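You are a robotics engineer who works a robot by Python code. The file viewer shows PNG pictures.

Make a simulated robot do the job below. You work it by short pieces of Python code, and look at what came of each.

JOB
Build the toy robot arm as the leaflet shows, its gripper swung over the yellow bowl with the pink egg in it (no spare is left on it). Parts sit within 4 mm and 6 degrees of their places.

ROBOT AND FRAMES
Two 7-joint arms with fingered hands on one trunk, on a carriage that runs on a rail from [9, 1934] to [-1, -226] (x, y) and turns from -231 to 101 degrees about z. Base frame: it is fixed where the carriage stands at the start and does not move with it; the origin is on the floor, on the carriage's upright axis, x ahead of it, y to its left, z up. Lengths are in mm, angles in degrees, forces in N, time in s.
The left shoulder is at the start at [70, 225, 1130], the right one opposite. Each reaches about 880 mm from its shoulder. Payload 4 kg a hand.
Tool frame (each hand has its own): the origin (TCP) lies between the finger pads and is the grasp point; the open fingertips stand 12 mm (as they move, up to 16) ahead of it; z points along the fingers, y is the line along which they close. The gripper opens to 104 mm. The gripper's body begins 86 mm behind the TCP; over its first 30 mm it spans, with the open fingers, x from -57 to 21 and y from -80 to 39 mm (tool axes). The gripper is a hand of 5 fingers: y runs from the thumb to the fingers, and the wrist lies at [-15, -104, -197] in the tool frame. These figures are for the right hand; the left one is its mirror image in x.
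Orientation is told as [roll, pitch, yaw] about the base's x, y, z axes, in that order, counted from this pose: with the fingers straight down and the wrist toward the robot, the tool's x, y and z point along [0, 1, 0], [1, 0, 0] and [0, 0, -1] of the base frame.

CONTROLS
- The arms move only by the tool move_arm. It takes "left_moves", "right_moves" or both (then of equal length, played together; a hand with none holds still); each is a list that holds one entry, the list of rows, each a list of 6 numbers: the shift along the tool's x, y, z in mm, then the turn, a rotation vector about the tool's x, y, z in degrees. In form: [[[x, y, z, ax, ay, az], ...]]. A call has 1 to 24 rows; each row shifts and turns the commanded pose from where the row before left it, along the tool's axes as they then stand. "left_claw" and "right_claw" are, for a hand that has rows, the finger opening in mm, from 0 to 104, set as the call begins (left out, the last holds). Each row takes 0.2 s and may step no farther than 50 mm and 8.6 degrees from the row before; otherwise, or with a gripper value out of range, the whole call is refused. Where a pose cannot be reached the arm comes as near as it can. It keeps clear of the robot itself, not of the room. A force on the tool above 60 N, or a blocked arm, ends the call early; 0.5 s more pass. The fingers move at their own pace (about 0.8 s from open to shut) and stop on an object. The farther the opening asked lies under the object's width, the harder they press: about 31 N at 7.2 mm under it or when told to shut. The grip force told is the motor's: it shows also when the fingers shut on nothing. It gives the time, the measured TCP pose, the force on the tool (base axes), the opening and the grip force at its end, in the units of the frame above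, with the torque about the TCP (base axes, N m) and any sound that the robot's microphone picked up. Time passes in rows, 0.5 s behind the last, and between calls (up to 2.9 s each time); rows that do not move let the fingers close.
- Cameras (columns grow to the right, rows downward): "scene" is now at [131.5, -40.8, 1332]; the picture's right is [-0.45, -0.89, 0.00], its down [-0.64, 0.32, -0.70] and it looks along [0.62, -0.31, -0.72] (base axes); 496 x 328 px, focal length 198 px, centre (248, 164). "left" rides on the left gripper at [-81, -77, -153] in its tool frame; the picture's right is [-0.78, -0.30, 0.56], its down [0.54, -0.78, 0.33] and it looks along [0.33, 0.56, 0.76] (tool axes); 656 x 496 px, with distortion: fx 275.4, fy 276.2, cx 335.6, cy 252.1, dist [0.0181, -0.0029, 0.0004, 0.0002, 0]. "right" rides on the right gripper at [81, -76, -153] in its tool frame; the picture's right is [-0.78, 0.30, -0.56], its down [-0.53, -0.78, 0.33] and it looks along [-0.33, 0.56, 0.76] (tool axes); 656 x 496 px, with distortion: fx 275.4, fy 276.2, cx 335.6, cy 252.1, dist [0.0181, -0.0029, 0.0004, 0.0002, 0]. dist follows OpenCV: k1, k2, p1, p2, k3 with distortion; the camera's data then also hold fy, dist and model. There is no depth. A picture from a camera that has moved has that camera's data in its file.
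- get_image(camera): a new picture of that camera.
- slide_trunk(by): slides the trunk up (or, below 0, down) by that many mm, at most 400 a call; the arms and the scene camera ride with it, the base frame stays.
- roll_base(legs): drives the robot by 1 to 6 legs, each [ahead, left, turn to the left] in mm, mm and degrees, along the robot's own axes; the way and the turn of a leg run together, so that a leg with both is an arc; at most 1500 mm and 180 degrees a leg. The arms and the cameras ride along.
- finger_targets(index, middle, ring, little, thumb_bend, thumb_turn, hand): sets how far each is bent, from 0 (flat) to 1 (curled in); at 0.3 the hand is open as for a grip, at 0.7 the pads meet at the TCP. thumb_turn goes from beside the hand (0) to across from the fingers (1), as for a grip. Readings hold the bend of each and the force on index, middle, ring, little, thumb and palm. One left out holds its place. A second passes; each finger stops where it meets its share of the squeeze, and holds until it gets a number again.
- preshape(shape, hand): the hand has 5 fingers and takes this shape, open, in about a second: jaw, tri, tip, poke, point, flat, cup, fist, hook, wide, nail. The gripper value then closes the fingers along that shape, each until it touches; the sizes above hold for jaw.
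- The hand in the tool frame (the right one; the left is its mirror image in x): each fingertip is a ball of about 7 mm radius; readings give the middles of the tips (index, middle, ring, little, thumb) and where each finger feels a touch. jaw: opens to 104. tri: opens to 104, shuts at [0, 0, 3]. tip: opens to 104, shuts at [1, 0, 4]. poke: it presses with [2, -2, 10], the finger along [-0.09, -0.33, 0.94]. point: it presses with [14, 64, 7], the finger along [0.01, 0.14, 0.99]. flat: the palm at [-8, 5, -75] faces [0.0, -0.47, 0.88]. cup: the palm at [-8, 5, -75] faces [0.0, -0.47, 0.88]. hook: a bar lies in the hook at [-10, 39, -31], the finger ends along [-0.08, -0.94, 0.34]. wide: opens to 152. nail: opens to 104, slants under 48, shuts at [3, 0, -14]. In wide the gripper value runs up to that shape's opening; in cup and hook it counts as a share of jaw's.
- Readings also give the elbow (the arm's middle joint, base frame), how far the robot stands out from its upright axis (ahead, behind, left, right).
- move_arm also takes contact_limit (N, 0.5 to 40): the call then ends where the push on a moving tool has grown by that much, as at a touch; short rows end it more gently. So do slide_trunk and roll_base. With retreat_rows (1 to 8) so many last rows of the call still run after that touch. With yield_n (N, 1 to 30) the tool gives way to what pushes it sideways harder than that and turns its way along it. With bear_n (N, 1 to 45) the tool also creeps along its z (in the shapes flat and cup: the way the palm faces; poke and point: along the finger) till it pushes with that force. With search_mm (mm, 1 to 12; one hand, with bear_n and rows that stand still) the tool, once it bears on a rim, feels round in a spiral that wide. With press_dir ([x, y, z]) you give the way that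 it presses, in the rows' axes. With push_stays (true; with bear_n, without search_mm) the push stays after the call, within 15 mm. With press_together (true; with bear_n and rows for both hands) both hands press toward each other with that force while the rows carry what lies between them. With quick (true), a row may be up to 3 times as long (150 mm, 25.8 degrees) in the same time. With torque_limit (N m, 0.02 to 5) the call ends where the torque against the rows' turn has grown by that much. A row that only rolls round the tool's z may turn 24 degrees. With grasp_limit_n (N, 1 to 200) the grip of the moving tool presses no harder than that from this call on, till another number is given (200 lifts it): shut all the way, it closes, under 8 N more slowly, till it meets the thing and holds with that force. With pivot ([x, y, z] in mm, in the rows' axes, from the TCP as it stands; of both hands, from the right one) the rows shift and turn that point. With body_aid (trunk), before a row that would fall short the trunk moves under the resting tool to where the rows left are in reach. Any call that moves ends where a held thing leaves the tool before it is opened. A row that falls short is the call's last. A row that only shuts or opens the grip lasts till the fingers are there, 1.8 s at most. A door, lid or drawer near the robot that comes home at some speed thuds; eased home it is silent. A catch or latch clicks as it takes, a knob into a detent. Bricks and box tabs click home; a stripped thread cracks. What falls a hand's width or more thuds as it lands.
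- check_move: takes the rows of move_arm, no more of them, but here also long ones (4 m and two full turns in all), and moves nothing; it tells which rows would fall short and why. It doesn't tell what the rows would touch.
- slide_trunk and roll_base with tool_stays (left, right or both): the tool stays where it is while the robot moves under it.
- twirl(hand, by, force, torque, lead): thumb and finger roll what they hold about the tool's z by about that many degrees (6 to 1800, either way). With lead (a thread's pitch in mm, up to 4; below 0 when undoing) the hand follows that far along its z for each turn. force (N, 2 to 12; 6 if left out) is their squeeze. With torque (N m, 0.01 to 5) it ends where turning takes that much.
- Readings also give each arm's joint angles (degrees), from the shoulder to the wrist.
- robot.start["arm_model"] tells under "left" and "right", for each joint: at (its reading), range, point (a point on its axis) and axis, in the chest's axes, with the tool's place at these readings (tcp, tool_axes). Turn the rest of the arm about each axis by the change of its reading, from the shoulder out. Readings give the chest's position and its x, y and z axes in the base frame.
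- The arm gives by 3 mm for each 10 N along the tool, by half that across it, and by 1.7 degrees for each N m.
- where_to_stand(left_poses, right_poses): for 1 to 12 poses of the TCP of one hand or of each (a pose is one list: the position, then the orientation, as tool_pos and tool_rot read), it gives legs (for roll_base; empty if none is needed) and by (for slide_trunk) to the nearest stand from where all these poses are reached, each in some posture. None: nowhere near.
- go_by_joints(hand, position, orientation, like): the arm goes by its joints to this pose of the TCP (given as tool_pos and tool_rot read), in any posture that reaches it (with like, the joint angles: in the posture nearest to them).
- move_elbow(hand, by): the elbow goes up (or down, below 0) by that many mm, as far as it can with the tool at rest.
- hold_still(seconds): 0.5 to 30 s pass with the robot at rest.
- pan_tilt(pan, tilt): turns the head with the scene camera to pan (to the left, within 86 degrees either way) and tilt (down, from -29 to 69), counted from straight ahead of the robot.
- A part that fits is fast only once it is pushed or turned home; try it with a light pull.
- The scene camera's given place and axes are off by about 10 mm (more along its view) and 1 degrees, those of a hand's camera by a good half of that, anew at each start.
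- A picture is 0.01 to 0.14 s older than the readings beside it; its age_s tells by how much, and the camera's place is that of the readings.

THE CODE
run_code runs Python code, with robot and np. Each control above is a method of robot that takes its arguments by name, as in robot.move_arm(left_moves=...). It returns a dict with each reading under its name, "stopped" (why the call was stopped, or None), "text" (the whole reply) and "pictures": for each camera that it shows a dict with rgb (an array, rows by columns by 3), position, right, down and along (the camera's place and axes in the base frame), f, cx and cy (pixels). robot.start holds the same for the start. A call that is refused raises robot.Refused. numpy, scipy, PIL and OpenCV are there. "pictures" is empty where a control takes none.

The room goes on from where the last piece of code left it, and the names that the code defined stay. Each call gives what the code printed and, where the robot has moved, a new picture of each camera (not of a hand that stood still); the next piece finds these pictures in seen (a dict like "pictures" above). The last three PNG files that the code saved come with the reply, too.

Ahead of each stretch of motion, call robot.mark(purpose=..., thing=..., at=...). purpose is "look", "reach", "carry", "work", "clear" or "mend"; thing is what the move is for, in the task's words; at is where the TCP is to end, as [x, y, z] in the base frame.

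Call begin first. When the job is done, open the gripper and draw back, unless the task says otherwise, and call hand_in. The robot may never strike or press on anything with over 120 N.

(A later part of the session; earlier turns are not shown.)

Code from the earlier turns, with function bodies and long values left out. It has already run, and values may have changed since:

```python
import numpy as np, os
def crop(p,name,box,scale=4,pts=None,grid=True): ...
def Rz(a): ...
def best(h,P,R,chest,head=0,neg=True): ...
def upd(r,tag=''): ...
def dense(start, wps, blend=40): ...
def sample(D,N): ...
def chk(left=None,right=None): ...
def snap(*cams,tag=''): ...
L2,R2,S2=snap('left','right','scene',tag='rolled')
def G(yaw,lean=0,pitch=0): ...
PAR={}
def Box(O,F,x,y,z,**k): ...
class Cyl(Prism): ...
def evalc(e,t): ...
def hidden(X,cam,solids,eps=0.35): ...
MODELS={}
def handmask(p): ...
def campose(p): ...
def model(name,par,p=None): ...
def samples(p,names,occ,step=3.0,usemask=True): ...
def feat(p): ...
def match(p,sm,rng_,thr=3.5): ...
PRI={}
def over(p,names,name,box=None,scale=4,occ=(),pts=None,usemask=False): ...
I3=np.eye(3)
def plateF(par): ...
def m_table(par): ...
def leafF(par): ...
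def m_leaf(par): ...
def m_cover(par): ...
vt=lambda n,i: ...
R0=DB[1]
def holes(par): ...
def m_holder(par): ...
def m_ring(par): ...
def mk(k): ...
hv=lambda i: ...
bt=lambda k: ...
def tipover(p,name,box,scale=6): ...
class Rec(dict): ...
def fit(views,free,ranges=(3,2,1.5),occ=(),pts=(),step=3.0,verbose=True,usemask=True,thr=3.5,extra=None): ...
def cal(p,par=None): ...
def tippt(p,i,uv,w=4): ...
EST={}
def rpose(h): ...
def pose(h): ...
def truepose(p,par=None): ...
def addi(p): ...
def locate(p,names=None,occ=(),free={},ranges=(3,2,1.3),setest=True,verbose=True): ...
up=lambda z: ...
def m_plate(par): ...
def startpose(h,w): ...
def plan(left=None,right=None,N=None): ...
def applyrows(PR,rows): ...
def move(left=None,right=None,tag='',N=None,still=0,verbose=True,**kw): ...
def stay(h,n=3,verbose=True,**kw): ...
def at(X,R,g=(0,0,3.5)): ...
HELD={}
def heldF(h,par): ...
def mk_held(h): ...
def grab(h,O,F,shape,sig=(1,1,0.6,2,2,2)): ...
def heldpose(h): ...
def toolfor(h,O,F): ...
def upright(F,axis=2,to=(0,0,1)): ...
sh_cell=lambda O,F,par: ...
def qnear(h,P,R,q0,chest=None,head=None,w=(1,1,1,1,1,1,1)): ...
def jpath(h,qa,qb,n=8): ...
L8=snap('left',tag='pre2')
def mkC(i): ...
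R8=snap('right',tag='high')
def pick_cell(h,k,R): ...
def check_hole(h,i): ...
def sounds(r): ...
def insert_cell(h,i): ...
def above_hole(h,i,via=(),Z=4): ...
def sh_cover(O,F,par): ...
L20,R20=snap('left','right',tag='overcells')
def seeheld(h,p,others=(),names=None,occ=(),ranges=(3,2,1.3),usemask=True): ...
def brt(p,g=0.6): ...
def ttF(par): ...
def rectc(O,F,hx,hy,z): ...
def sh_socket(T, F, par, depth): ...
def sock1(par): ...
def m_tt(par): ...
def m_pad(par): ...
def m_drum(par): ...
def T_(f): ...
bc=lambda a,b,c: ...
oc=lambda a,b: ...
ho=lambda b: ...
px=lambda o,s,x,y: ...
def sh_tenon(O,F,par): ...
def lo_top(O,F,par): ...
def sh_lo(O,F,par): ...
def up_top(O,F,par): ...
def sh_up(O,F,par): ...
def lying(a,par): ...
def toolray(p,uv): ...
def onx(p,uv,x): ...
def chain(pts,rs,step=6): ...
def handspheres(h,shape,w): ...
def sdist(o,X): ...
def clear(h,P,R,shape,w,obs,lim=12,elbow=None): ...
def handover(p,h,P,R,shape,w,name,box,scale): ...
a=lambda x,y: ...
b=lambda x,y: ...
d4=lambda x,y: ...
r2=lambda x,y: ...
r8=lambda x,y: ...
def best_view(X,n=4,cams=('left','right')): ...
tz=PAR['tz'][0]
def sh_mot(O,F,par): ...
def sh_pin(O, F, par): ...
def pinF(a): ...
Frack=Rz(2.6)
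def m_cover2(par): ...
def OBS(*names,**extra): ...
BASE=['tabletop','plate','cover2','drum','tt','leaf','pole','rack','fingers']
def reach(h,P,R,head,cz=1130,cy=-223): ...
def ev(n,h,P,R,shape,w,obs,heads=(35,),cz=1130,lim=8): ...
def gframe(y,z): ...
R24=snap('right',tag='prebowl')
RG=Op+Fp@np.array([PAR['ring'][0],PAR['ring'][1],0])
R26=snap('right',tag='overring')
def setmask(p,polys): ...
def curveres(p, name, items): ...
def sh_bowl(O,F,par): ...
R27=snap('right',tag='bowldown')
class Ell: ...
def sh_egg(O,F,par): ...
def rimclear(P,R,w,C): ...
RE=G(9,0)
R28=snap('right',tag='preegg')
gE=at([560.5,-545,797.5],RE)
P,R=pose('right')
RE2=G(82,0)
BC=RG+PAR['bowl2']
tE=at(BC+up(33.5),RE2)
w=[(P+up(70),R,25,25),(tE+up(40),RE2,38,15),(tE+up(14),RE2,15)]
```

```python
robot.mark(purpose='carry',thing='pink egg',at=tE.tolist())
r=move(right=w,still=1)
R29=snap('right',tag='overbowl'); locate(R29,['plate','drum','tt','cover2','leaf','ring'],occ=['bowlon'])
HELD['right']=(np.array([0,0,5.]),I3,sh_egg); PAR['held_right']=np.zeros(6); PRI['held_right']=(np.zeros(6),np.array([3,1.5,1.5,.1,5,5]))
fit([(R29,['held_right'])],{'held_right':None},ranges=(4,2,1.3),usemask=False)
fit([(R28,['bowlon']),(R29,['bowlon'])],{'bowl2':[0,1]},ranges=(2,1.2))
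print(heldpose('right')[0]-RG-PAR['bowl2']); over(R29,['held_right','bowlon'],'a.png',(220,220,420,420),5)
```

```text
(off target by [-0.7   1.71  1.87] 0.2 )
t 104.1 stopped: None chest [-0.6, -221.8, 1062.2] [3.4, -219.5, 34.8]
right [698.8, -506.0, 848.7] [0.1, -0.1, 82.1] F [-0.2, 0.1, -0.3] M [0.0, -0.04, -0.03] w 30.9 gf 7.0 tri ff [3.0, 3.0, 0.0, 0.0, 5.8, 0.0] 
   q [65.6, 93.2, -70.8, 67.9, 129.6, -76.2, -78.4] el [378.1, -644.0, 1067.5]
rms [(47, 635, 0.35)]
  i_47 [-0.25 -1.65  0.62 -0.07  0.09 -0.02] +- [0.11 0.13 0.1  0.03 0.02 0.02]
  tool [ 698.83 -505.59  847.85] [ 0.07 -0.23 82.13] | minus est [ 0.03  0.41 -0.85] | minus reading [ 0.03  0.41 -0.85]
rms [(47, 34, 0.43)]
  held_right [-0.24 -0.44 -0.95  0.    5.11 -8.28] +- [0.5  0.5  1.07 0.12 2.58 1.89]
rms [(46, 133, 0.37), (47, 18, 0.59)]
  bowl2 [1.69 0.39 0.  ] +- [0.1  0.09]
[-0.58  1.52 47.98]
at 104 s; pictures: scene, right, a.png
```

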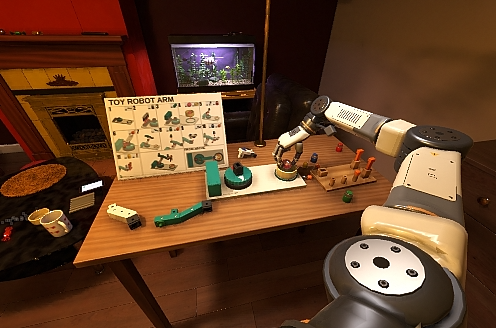

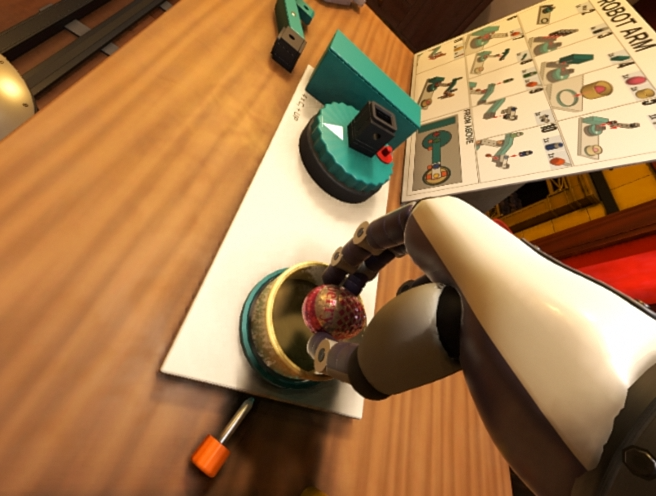

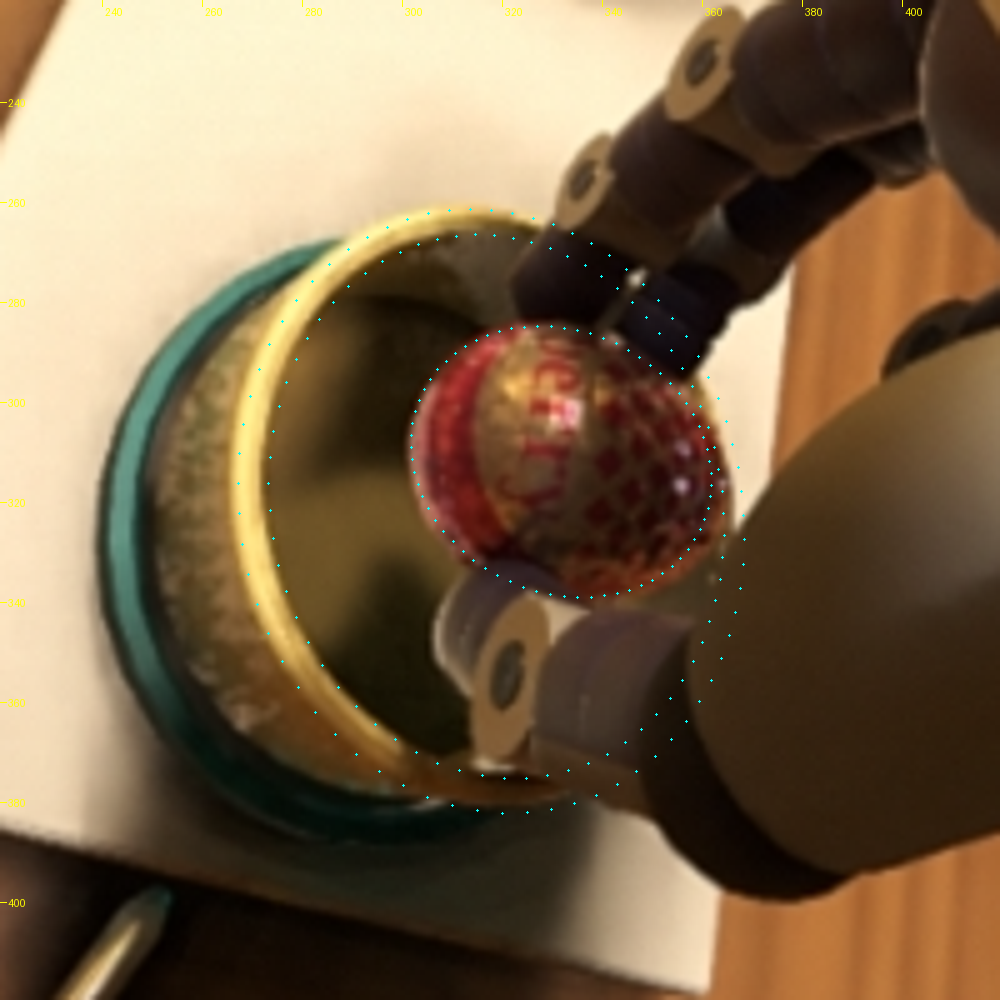

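```python
tE=at(BC+up(29)+np.array([-0.5,0,0]),RE2)
r=move(right=[(tE+up(10),RE2,8,0),(tE,RE2,4)],contact_limit=2.5)
print(heldpose('right')[0]-BC)
```

```text
>> ["stopped in row 4 (right hand): the force on the tool changed by as much as was asked; the commanded pose now lies on the row's line, as far along as the tool got"]
  (off target by [-1.2  -0.19  7.67] 0.2 )
t 105.5 stopped: stopped in row 4 (right hand): the force on the tool changed by as much as was asked; the commanded pose now lies on the row's line, as far along as the tool got chest [-1.0, -221.8, 1062.2] [3.4, -219.5, 34.8]
right [697.8, -507.9, 836.0] [0.0, -0.2, 82.1] F [0.5, -0.5, -0.2] M [0.02, -0.04, -0.02] w 31.0 gf 6.7 tri ff [3.1, 2.9, 0.1, 0.0, 6.0, 0.0] 
   q [64.4, 93.2, -71.9, 67.5, 131.0, -74.8, -80.1] el [382.1, -645.5, 1066.4]
[-1.65 -0.63 36.12]
at 106 s; pictures: scene, right
```

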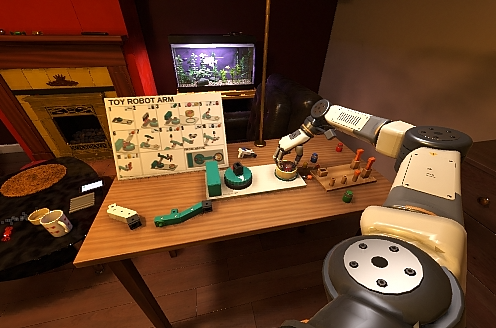

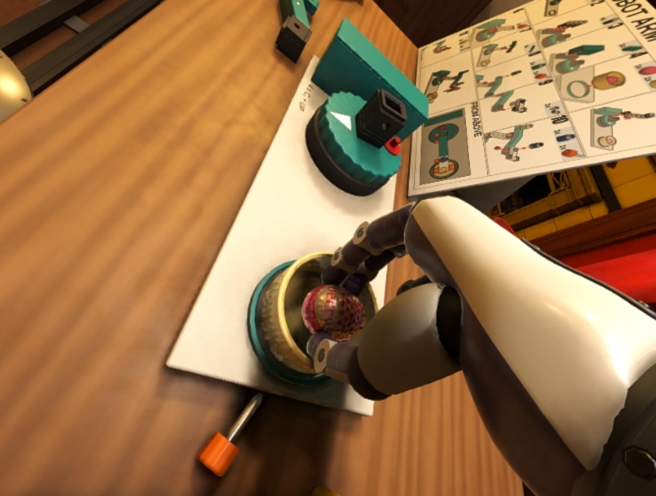

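```python
R30=snap('right',tag='egglow'); locate(R30,['plate','drum','tt','cover2','leaf','ring'],occ=['bowlon','held_right'])
P,R=pose('right'); print(heldpose('right')[0]-BC, rimclear(P,R,31,BC))
for k,v in handspheres('right','tri',31).items():
    X=P+v[:,:3]@R.T-BC; rho=np.hypot(X[:,0],X[:,1]); dz=np.maximum(X[:,2]-36.5,0); dr=np.maximum(np.maximum(35.7-rho,rho-39.5),0); print(k,round((np.hypot(dr,dz)-v[:,3]).min(),1),end='; ')
over(brt(R30,0.7),['bowlon'],'a.png',(235,230,400,400),6.5)
L30=snap('scene'); crop(brt(L30),'b.png',(255,130,330,195),12)
```

```text
rms [(48, 624, 0.34)]
  i_48 [-0.58  0.49  0.25 -0.13  0.06 -0.  ] +- [0.15 0.13 0.1  0.03 0.03 0.02]
  tool [ 698.3  -508.43  835.98] [ 0.08 -0.2  82.04] | minus est [ 0.5  -0.53 -0.02] | minus reading [ 0.5  -0.53 -0.02]
[-1.16 -1.16 36.11] 2.2932923624599315
index 4.1; middle 4.0; ring 29.7; little 37.4; thumb 2.3; palm 76.7; wrist 116.3; cam 164.3;
at 106 s; pictures: a.png, b.png
```

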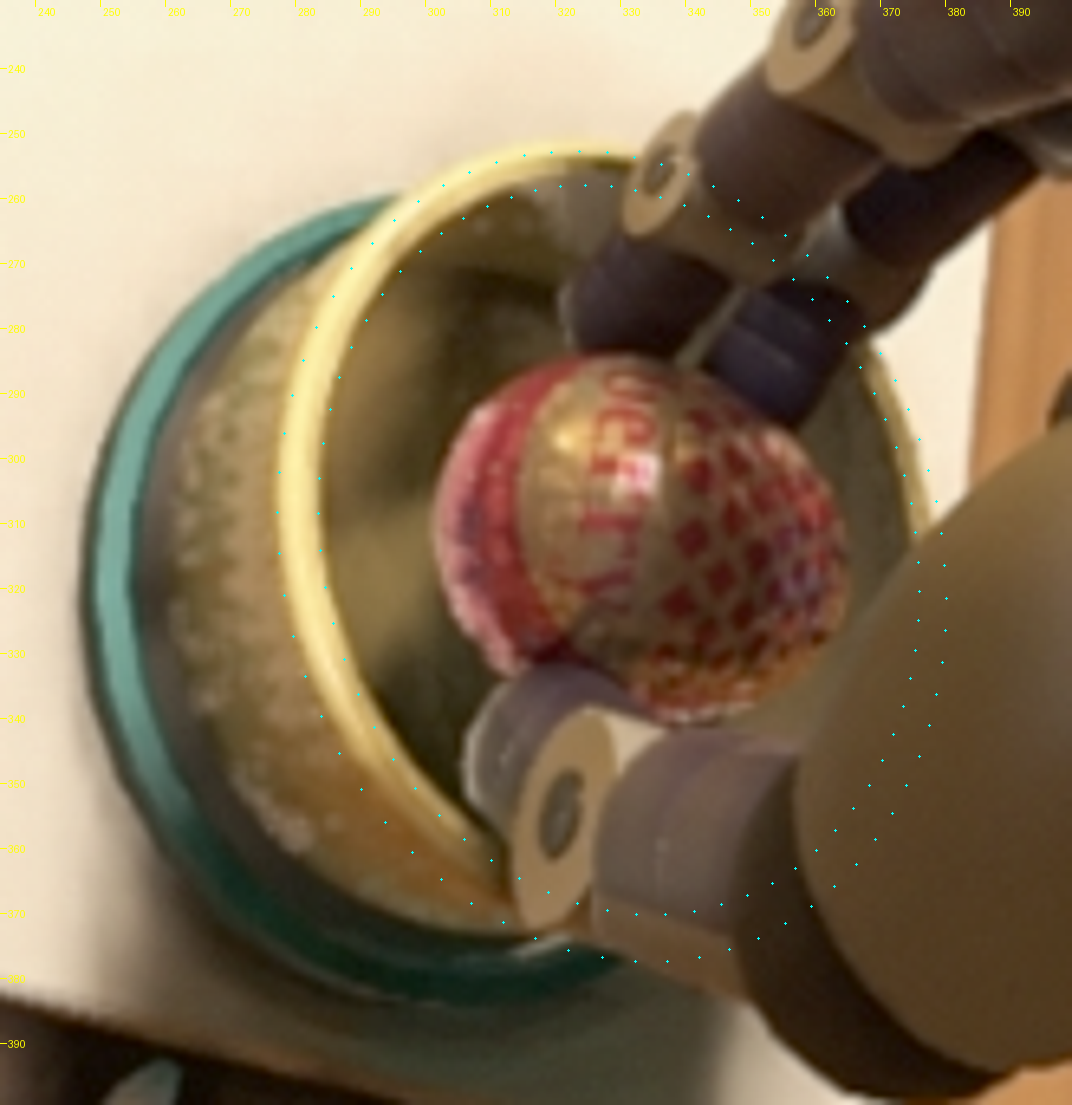

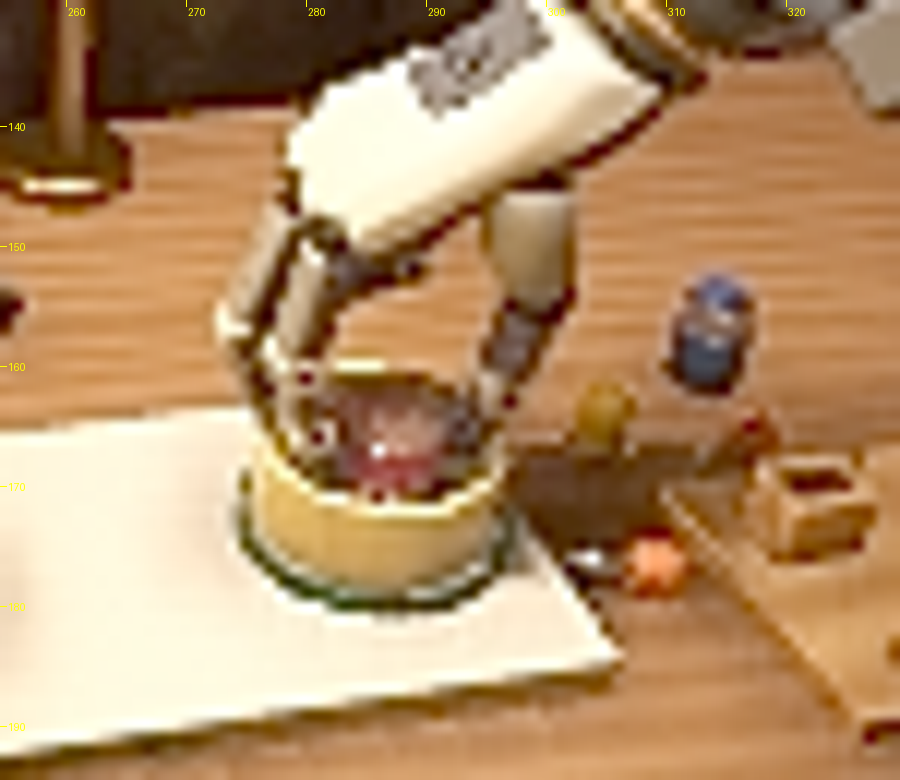

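```python
fit([(R28,['bowlon']),(R29,['bowlon']),(R30,['bowlon'])],{'bowl2':[0,1]},ranges=(2,1.2)); BC=RG+PAR['bowl2']
P,R=pose('right')
r=move(right=[(P+np.array([0.9,2.4,-1]),R,3,0),(P+np.array([0.9,2.6,-5]),R,2.5)],contact_limit=2.5)
print(heldpose('right')[0]-BC)
r=stay('right',2,right_claw=38)
R31=snap('right',tag='eggfree'); crop(brt(R31,0.7),'a.png',(235,230,400,400),6.5)
```

```text
rms [(46, 128, 0.4), (47, 27, 0.59), (48, 29, 0.45)]
  bowl2 [1.51 0.59 0.  ] +- [0.08 0.07]
  >> ["stopped in row 3 (right hand): the force on the tool changed by as much as was asked; the commanded pose now lies on the row's line, as far along as the tool got"]
  (off target by [0.3  0.53 5.92] 0.1 )
t 106.7 stopped: stopped in row 3 (right hand): the force on the tool changed by as much as was asked; the commanded pose now lies on the row's line, as far along as the tool got chest [-1.1, -221.9, 1062.2] [3.4, -219.5, 34.8]
right [699.5, -505.3, 836.9] [0.0, -0.2, 82.1] F [-0.2, -1.2, 0.6] M [0.06, -0.03, 0.03] w 30.9 gf 7.2 tri ff [2.8, 5.1, 0.0, 0.0, 6.3, 0.1] 
   q [64.3, 93.0, -71.8, 67.6, 130.9, -74.6, -79.9] el [381.9, -644.5, 1065.1]
[ 0.28  1.62 37.02]
t 108.0 stopped: None chest [-1.1, -221.8, 1062.3] [3.4, -219.5, 34.8]
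right [700.4, -506.8, 836.7] [0.1, -0.3, 82.1] F [0.2, -0.5, 2.0] M [0.09, -0.03, -0.03] w 37.6 gf 0.0 tri ff [0.1, 3.2, 0.1, 0.0, 2.3, 0.0] 
   q [64.3, 92.9, -71.7, 67.3, 130.9, -74.7, -80.0] el [381.6, -643.0, 1066.3]
   tips [[9.4, 23.8, 4.4], [-7.7, 23.3, 3.0], [1.2, -25.7, 2.5]]
at 108 s; pictures: scene, right, a.png
```

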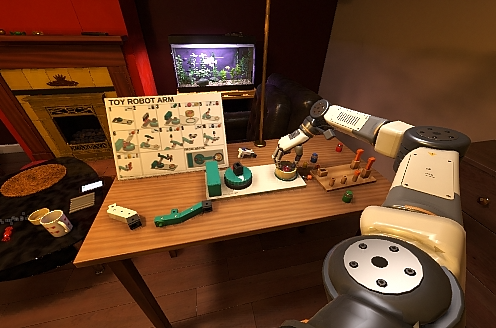

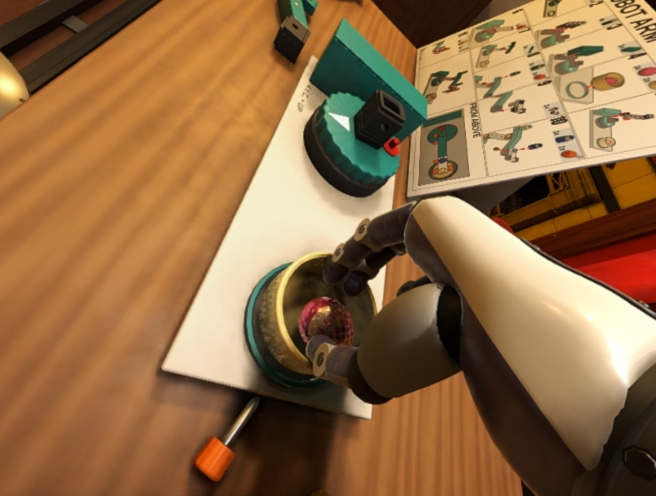

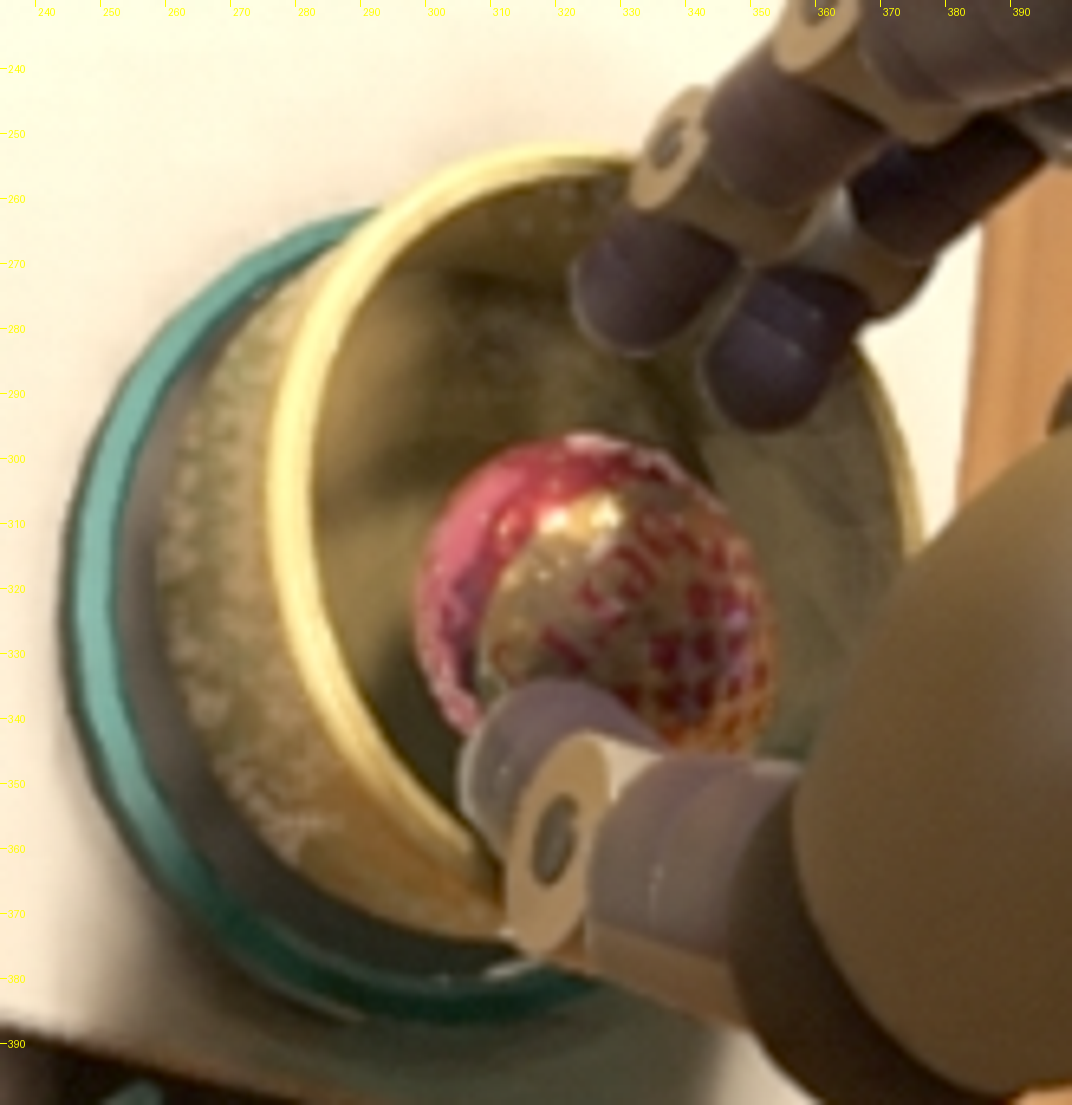

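```python
def pathclear(h,w,shape,wd,obs,lim=10,held=None,n=30):
    D=dense(pose(h),w); P,R=sample(D,n); res={}
    for i,(p_,r_) in enumerate(zip(P,R)):
        for d,k,nm in clear(h,p_,r_,shape,wd,obs,lim):
            if (k,nm) not in res or d<res[(k,nm)][0]: res[(k,nm)]=(d,i)
        if held is not None:
            t,Rr=heldF(h,PAR); Vv=np.concatenate([o.verts() for o in HELD[h][2](p_+r_@t,r_@Rr,PAR) if o.planes])
            for nm,ol in obs.items():
                d=min(sdist(o,Vv).min() for o in ol if o.planes)
                if d<lim and (('held',nm) not in res or d<res[('held',nm)][0]): res[('held',nm)]=(round(float(d),1),i)
    print('path:',sorted((v[0],k,v[1]) for k,v in res.items()))
MODELS['fingers']=lambda par:[o for c_ in ([682,-797,tz],[625.5,-803,tz]) for o in (Box(c_,Frack,(-9,9),(-12,12),(10,48)),Box(c_,Frack,(-7.5,7.5),(-10,10),(48,100)))]
MODELS['bowlsolid']=lambda par:[Cyl(BC,I3,40,0,37)]
MV=dict(green=(R2,R8,R28,R0),blue=(R2,R8,L8,L20,R24),red=(R2,L8,R26,R27))
PAR['green'][2:]=[1.1,1.13]
for k,vs in MV.items():
    fit([(p,[k]) for p in vs],{k:None},ranges=(2.5,1.5,1.2),step=1.5)
over(R28,['green'],'a.png'); over(R27,['red'],'b.png'); over(L8,['blue','red'],'c.png')
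```

```text
rms [(6, 85, 0.43), (18, 117, 0.49), (46, 82, 0.38), (1, 18, 0.55)]
  green [ 535.32 -667.83    1.09    1.08] +- [0.1  0.1  0.01 0.01]
rms [(6, 51, 0.42), (18, 81, 0.48), (17, 66, 0.44), (32, 70, 0.45), (42, 82, 0.39)]
  blue [ 776.71 -671.79    1.08    1.  ] +- [0.08 0.09 0.01 0.  ]
rms [(6, 51, 0.39), (17, 59, 0.38), (45, 39, 0.29)]
  red [ 833.66 -833.58    1.1     1.  ] +- [0.31 0.42 0.01 0.01]
at 108 s; pictures: a.png, b.png, c.png
```

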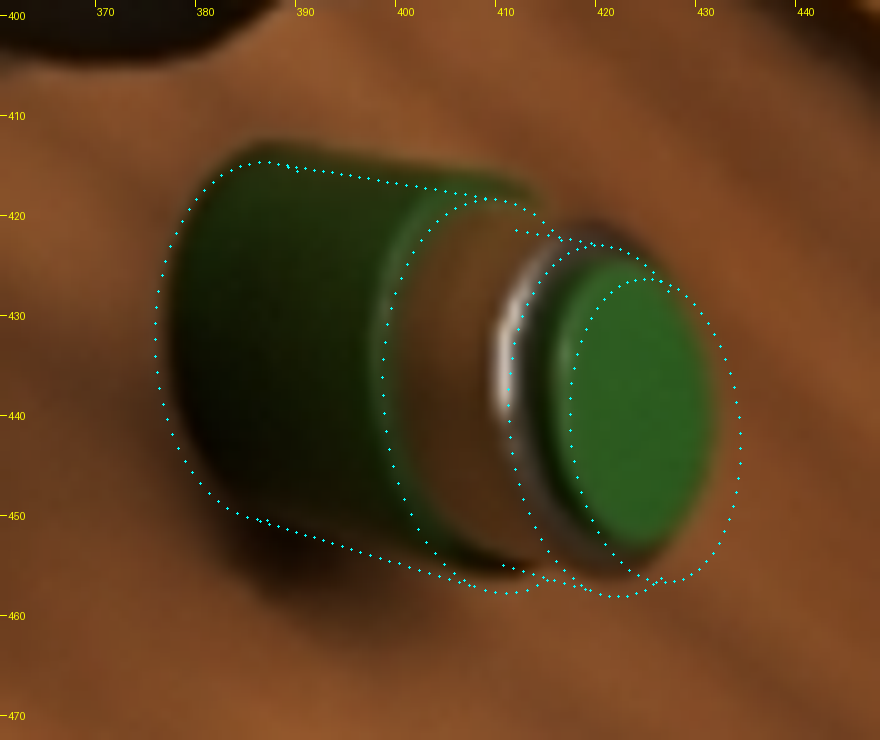

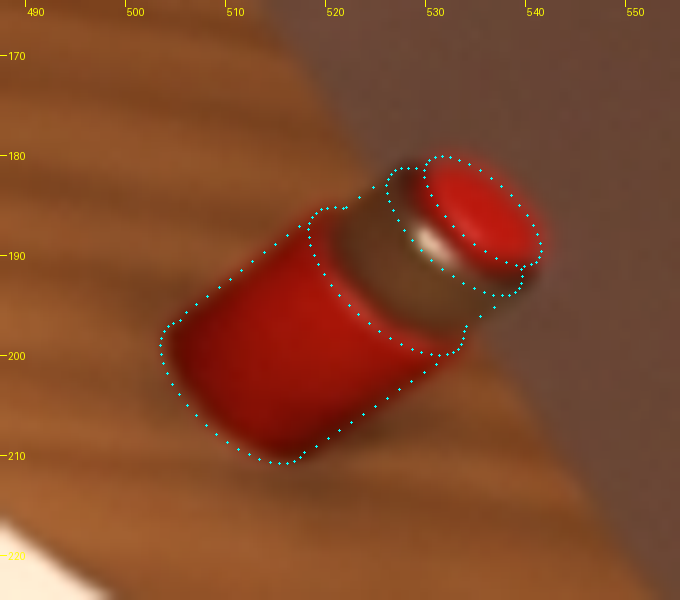

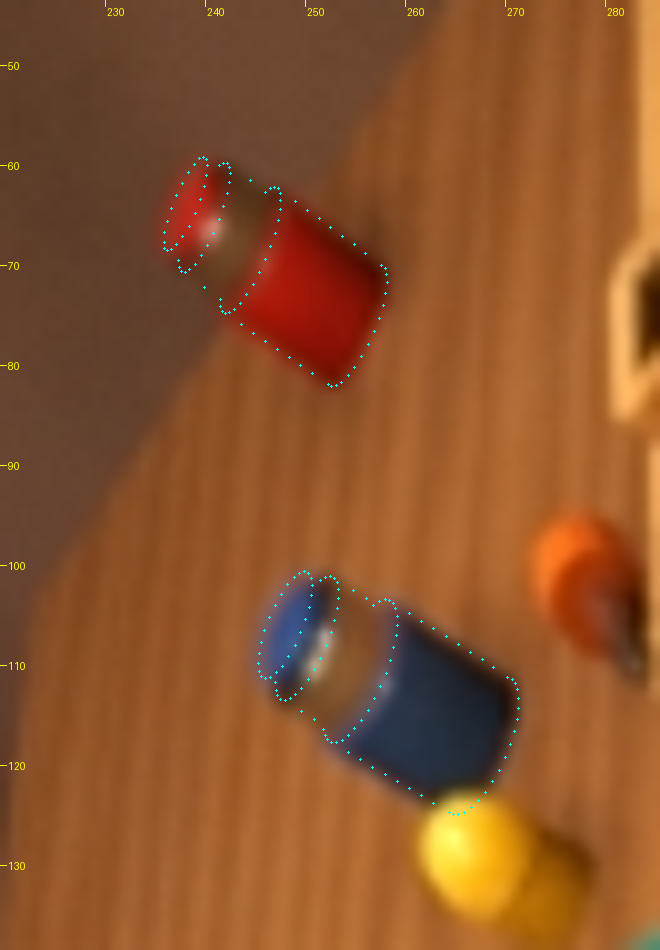

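```python
PAR['mot']=np.array([12.7,24,11,34,9,38.])
for k in ('red','blue','green'): PAR[k][2:]=1
robot.mark(purpose='clear',thing='pink egg',at=[735,-580,925])
P,R=pose('right'); RM=G(16,-38)
r=move(right=[(P+up(35),R,20,15),(np.array([735,-580,925.]),G(62,-12),36)],right_claw=29)
R32=snap('right',tag='aboveEgg'); locate(R32,['plate','drum','tt','cover2','leaf','ring','pole2'],occ=['bowlsolid'])
robot.mark(purpose='reach',thing='red motor',at=[833,-833,798])
r=upd(robot.preshape(shape='tip',hand='right')); print(r['right_fingertips'],r['right_grip_width'])
fit([(R32,['bowlon'])],{'bowl2':[0,1]},ranges=(2.5,1.5,1.2))
over(brt(R32,0.8),['bowlon','ring'],'a.png')
gM=at([*PAR['red'][:2],tz+14],RM)
w=[(gM+up(110)+np.array([-15,25,0]),G(22,-34),40,40),(gM+up(42),RM,22)]
pathclear('right',w+[(gM,RM)],'tip',46,OBS(*BASE,'blue','bowlsolid','red'),25); c_=chk(right=w+[(gM,RM)])
```

```text
>> ['stopped in row 3 (right hand): the held thing left the tool; the commanded pose is now the measured one']
  (off target by [-34.7  72.4 -74.3] 23.5 )
t 109.2 stopped: stopped in row 3 (right hand): the held thing left the tool; the commanded pose is now the measured one chest [-0.6, -222.5, 1062.2] [3.4, -219.5, 34.8]
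right [700.3, -507.6, 850.7] [0.2, -0.2, 82.1] F [0.3, -0.3, 0.7] M [0.01, 0.02, 0.01] w 25.4 gf 6.8 tri ff [0.0, 0.1, 0.0, 0.1, 0.0, 0.0] 
   q [64.9, 93.1, -69.6, 67.3, 129.5, -76.8, -78.5] el [383.3, -643.8, 1070.8]
rms [(51, 647, 0.36)]
  i_51 [-2.   -1.64  1.04 -0.14  0.05 -0.02] +- [0.12 0.14 0.1  0.03 0.02 0.02]
  tool [ 700.4  -507.8   849.88] [ 0.06 -0.22 82.08] | minus est [ 0.1  -0.2  -0.82] | minus reading [ 0.1  -0.2  -0.82]
[[1.1, 54.1, 4.0], [-9.3, -2.5, -43.2], [-24.2, -8.9, -56.8], [-36.3, -8.2, -64.1], [-0.9, -56.9, 3.2]] 95.5
rms [(51, 38, 0.44)]
  bowl2 [1.95 1.69 0.  ] +- [0.12 0.11]
path: [(6.0, ('index', 'tabletop'), 29), (6.5, ('thumb', 'tabletop'), 29), (7.5, ('index', 'bowlsolid'), 0), (8.1, ('thumb', 'bowlsolid'), 0), (8.4, ('middle', 'red'), 29), (10.3, ('thumb', 'red'), 28), (10.6, ('index', 'red'), 28), (16.1, ('ring', 'red'), 29)]
check (15 rows): every row is in reach
right fingertips at the last pose, as now bent (base frame): [[889.0, -816.0, 796.0], [823.0, -811.0, 840.0], [822.0, -819.0, 856.0], [822.0, -823.0, 868.0], [776.0, -848.0, 797.0]]
at 112 s; pictures: scene, right, a.png
```

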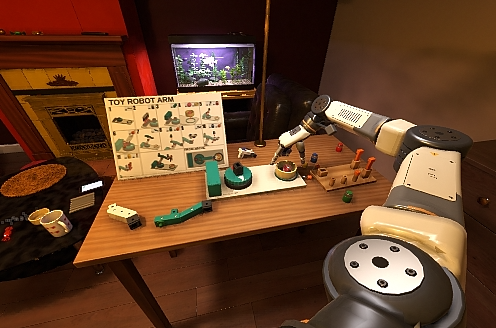

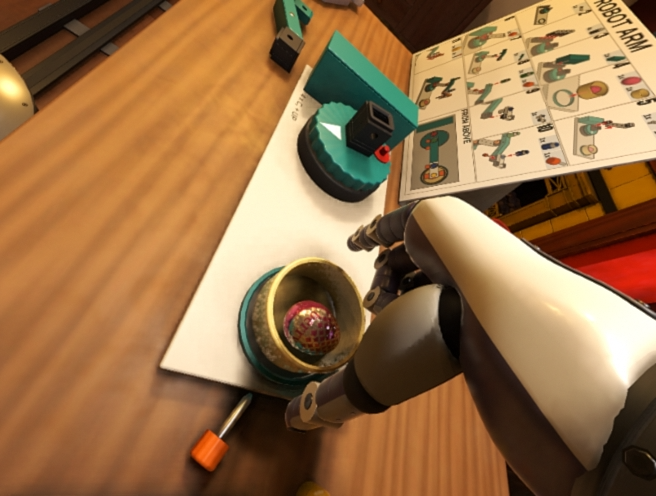

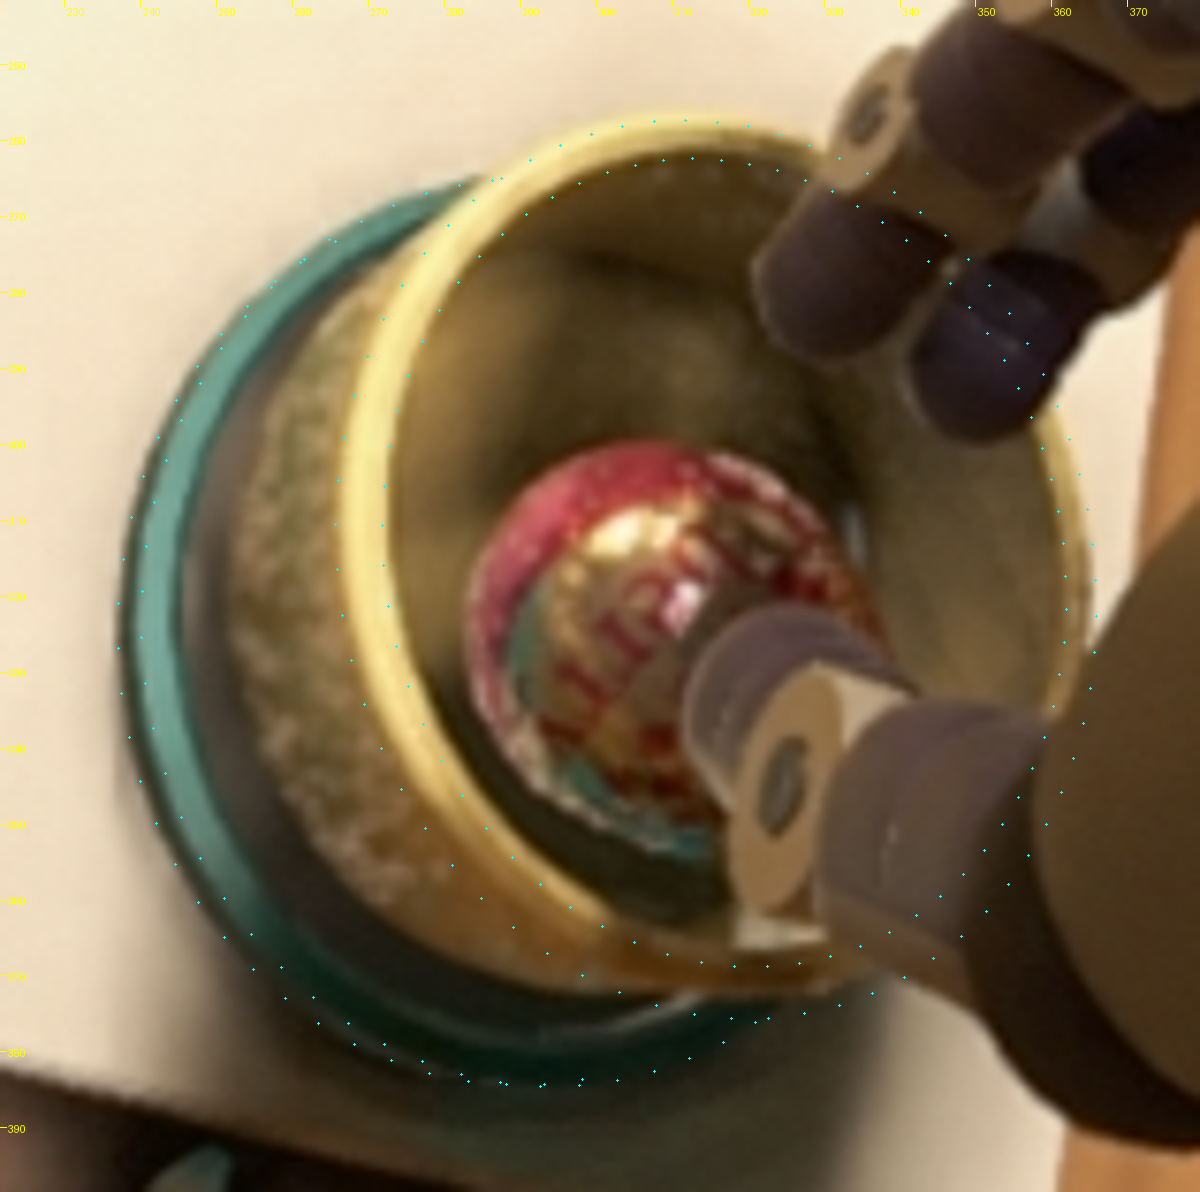

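```python
class Stop(Exception): pass
def must(r):
    if r['stopped']: raise Stop(r['stopped'])
    return r
P,R=pose('right')
w=[(P+up(50),R,25,30),(gM+up(120)+np.array([-15,25,0]),G(22,-34),42,40),(gM+up(42),RM,22)]
pathclear('right',w,'tip',46,OBS(*BASE,'blue','red'),25); c_=chk(right=w+[(gM,RM)])
r=must(move(right=w,right_claw=46))
R33=snap('right',tag='prered')
locate(R33,['pole2','red','blue'],free={'red':[0,1]}); PRI.pop('red',None)
over(R33,['red','blue','pole2'],'a.png',(200,200,420,420),5)
```

```text
path: [(20.2, ('index', 'red'), 29), (20.9, ('thumb', 'red'), 29)]
check (17 rows): every row is in reach
right fingertips at the last pose, as now bent (base frame): [[888.0, -816.0, 795.0], [822.0, -811.0, 840.0], [822.0, -819.0, 856.0], [822.0, -823.0, 868.0], [776.0, -847.0, 796.0]]
t 117.7 stopped: None chest [-0.7, -222.6, 1062.3] [3.4, -219.5, 34.8]
right [832.4, -831.9, 837.1] [-38.0, -0.2, 16.2] F [0.0, -0.4, 0.6] M [-0.01, 0.0, 0.01] w 46.0 gf 0.0 tip ff [0.0, 0.0, 0.0, 0.0, 0.1, 0.0] 
   q [55.5, 84.7, -65.3, 28.9, 95.7, -31.5, -50.5] el [415.8, -617.5, 1038.8]
rms [(52, 134, 0.42)]
  i_52 [-0.52 -0.34  0.19  0.01 -0.04  0.01] +- [0.27 0.25 0.25 0.08 0.07 0.08]
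  red [ 832.19 -831.08    1.      1.  ] +- [0.34 0.45]
  tool [ 833.29 -831.16  837.02] [-38.01  -0.23  16.33] | minus est [ 0.49  0.51 -0.66] | minus reading [ 0.89  0.74 -0.08]
at 118 s; pictures: scene, right, a.png
```

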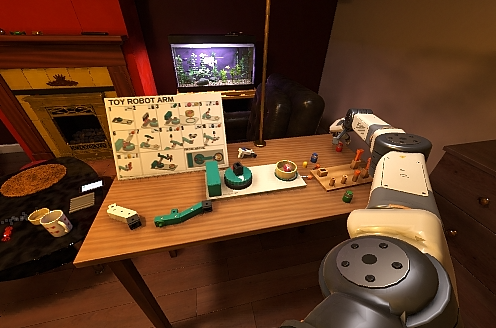

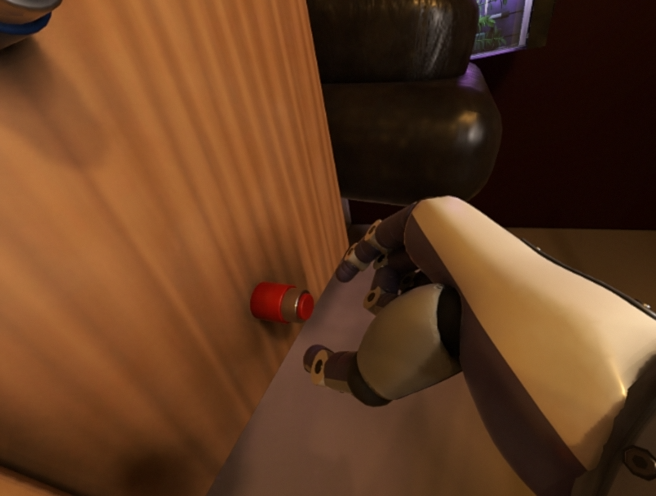

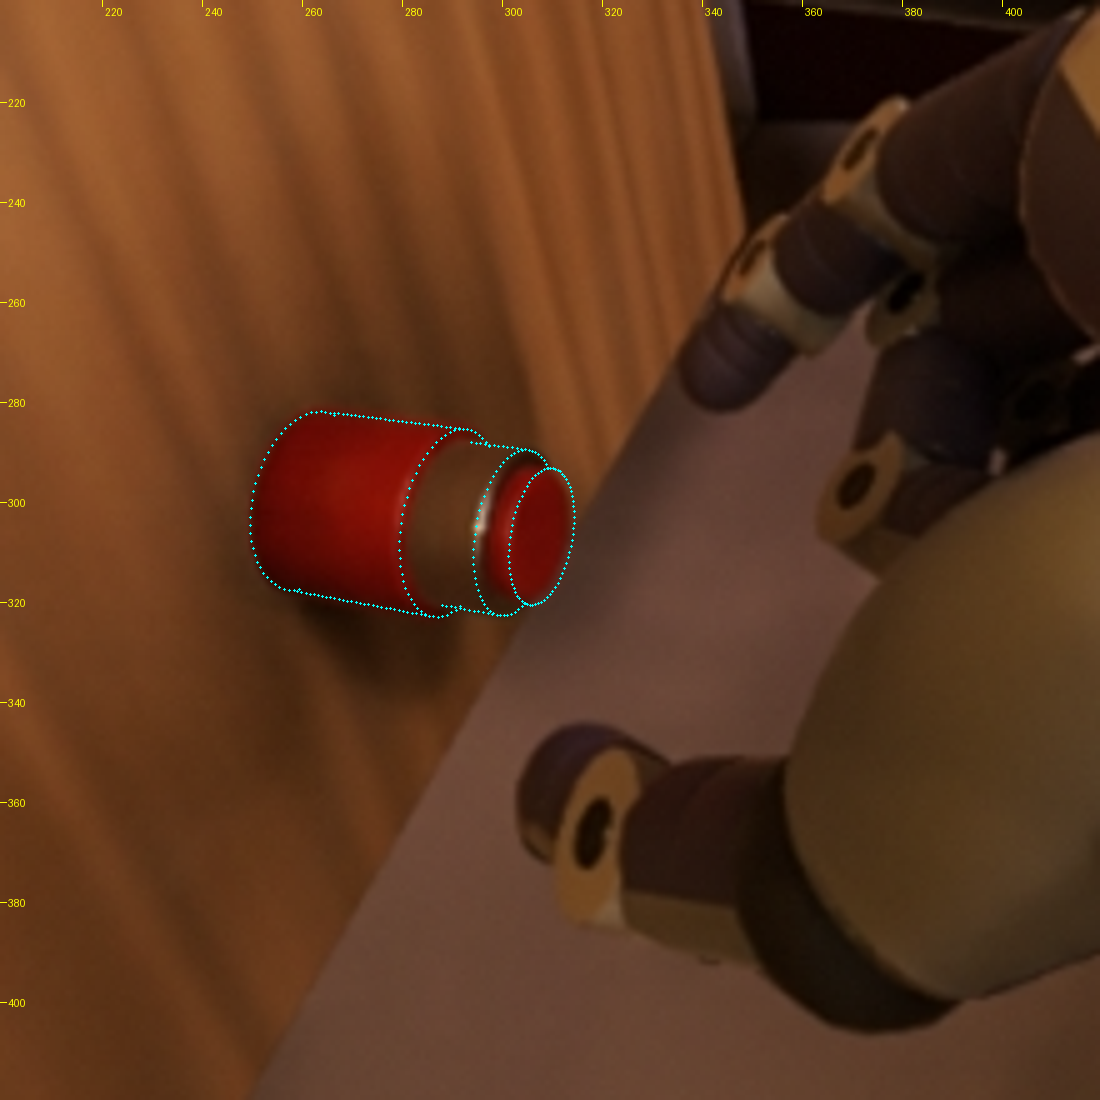

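```python
fit([(p,['red']) for p in (R33,R33,R2,L8,R26,R27)],{'red':[0,1]},ranges=(2,1.2),step=1.5)
gM=at([*PAR['red'][:2],tz+15],RM,(0.3,0,3.6))
must(move(right=[(gM+up(16),RM,14),(gM,RM,10)],verbose=False,contact_limit=5))
r=stay('right',1,right_claw=0,grasp_limit_n=20)
R34=snap('right',tag='gripred'); EST['right']=truepose(R34)
grab('right',[*PAR['red'][:2],tz],I3,sh_mot,sig=(1.5,1.5,1.5,3,3,3)); fit([(R34,['held_right'])],{'held_right':None},ranges=(3,2,1.3),step=1.5)
over(R34,['held_right'],'a.png',(270,240,390,370),8); print([l for l in r['text'].split('\n') if 'touch' in l])
```

```text
rms [(52, 328, 0.4), (6, 50, 0.43), (17, 52, 0.4), (45, 21, 0.63)]
  red [ 832.2  -831.12    1.      1.  ] +- [0.06 0.06]
t 121.5 stopped: None chest [-0.9, -222.6, 1062.2] [3.4, -219.5, 34.8]
right [830.7, -828.7, 800.1] [-37.8, 0.3, 15.8] F [-0.6, 0.6, -0.6] M [0.01, -0.01, 0.02] w 22.7 gf 17.2 tip ff [15.2, 0.1, 0.0, 0.1, 15.7, 0.0] 
   q [49.5, 82.1, -65.8, 26.5, 101.5, -27.6, -51.6] el [423.5, -609.6, 1024.8]
   tips [[-0.4, 18.6, 4.2], [-8.1, -3.8, -49.2], [0.1, -15.4, 3.2]]
rms [(53, 49, 0.17)]
  held_right [-0.94  1.04 -1.59 -0.44  0.5   0.32] +- [0.34 0.49 0.83 2.32 0.9  2.87]
['right_touch: [[-1.1, 15.5, 3.3], -, -, -, [0.3, -10.9, 3.1]]']
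at 121 s; pictures: scene, right, a.png
```

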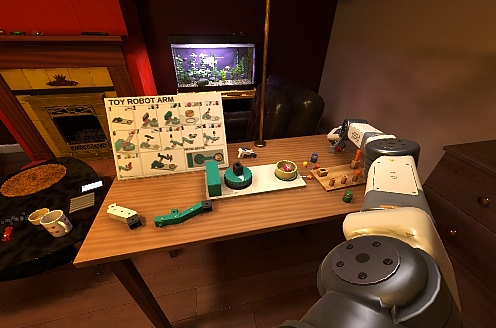

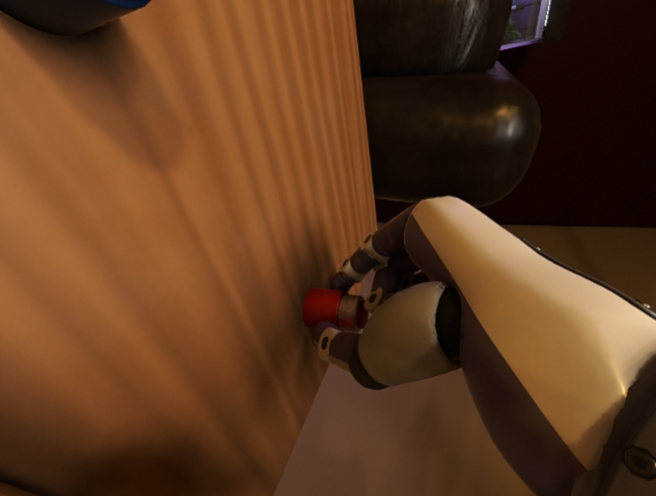

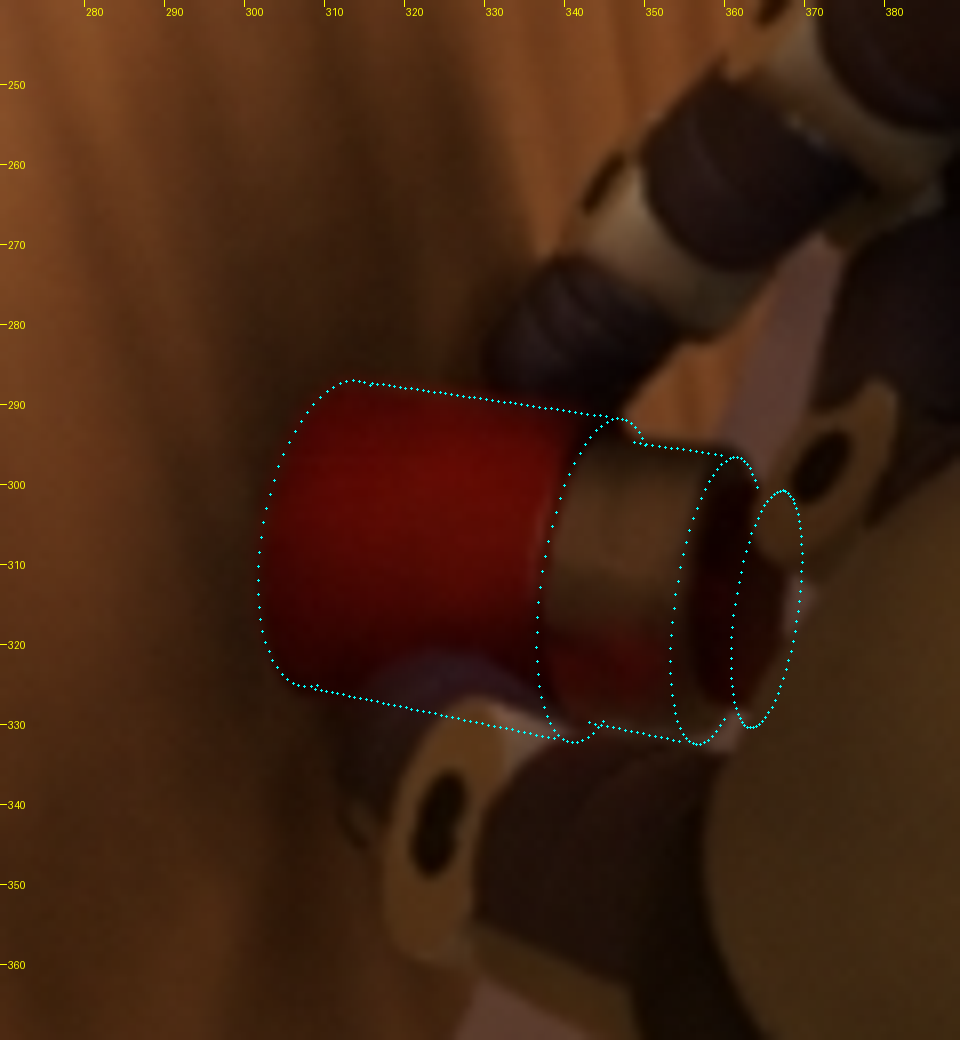

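```python
t_,Rr_=heldF('right',PAR); print('axis point',t_+Rr_[:,2]*15.5)
O,F=ttF(PAR); peg=O+F@np.array([PAR['disc'][5],0,1.]); 
def place_pose(h,O,yaw_tool):
    # object upright at O, tool's y axis at heading yaw_tool
    t,Rr=heldF(h,PAR); R=Rr.T; y=R[:,1]; R=Rz(yaw_tool-np.degrees(np.arctan2(y[1],y[0])))@R
    return np.array(O)-R@t,R
P0,R0_=pose('right'); a_=place_pose('right',peg+up(14),102)
w=[(P0+up(75),R0_,25,30),(a_[0]+up(50)+np.array([4,0,0]),a_[1],40,15),(*a_,14)]
pathclear('right',w,'tip',24,OBS(*BASE,'blue','bowlsolid','wristp'),15,held=True); c_=chk(right=w)
robot.mark(purpose='carry',thing='red motor',at=place_pose('right',peg,102)[0].tolist())
```

```text
axis point [0.76 0.28 3.18]
path: [(6.1, ('held', 'tt'), 29), (8.4, ('thumb', 'tt'), 29), (9.7, ('index', 'tt'), 29), (11.6, ('held', 'tabletop'), 0)]
check (21 rows): every row is in reach
right fingertips at the last pose, as now bent (base frame): [[728.0, -292.0, 862.0], [706.0, -319.0, 910.0], [714.0, -320.0, 926.0], [719.0, -320.0, 938.0], [734.0, -326.0, 863.0]]
at 121 s; pictures: scene
```

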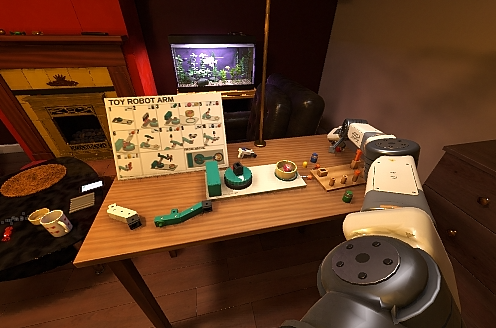

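```python
r=must(move(right=w,still=1))
R35=snap('right',tag='overpeg'); S35=snap('scene')
STATIC=['plate','leaf','drum','cover2','tt']
locate(R35,STATIC,occ=['held_right']); fit([(R35,['held_right'])],{'held_right':None},ranges=(2,1.3),step=1.5,occ=['tt'])
O,F=heldpose('right'); print(O-peg,F[:,2]*57.3)
over(brt(R35,0.7),['held_right','tt','pad','drum'],'a.png',(220,230,390,380),7)
```

```text
t 126.2 stopped: None chest [-0.3, -221.3, 1063.8] [3.4, -219.5, 34.8]
right [728.9, -311.3, 864.9] [-38.2, 1.0, 102.0] F [0.1, 0.5, -0.1] M [0.01, -0.01, 0.01] w 22.4 gf 9.5 tip ff [7.3, 0.0, 0.0, 0.0, 7.1, 0.0] 
   q [64.9, 90.3, -70.6, 98.1, 113.8, -38.2, -85.8] el [395.7, -634.9, 1062.1]
rms [(54, 540, 0.31)]
  i_54 [-0.18 -0.25  0.57 -0.13 -0.03 -0.09] +- [0.11 0.1  0.08 0.03 0.03 0.03]
  tool [ 728.7  -312.27  864.02] [-38.32   1.05 102.08] | minus est [-0.8  -0.75 -0.73] | minus reading [-0.2  -0.97 -0.88]
rms [(54, 17, 0.21)]
  held_right [-2.29  0.77  0.18  0.65  1.64 -0.55] +- [0.71 0.6  1.1  2.54 1.58 2.94]
[ 0.76 -0.98 12.86] [ 0.71  1.84 57.27]
at 126 s; pictures: scene, right, a.png
```

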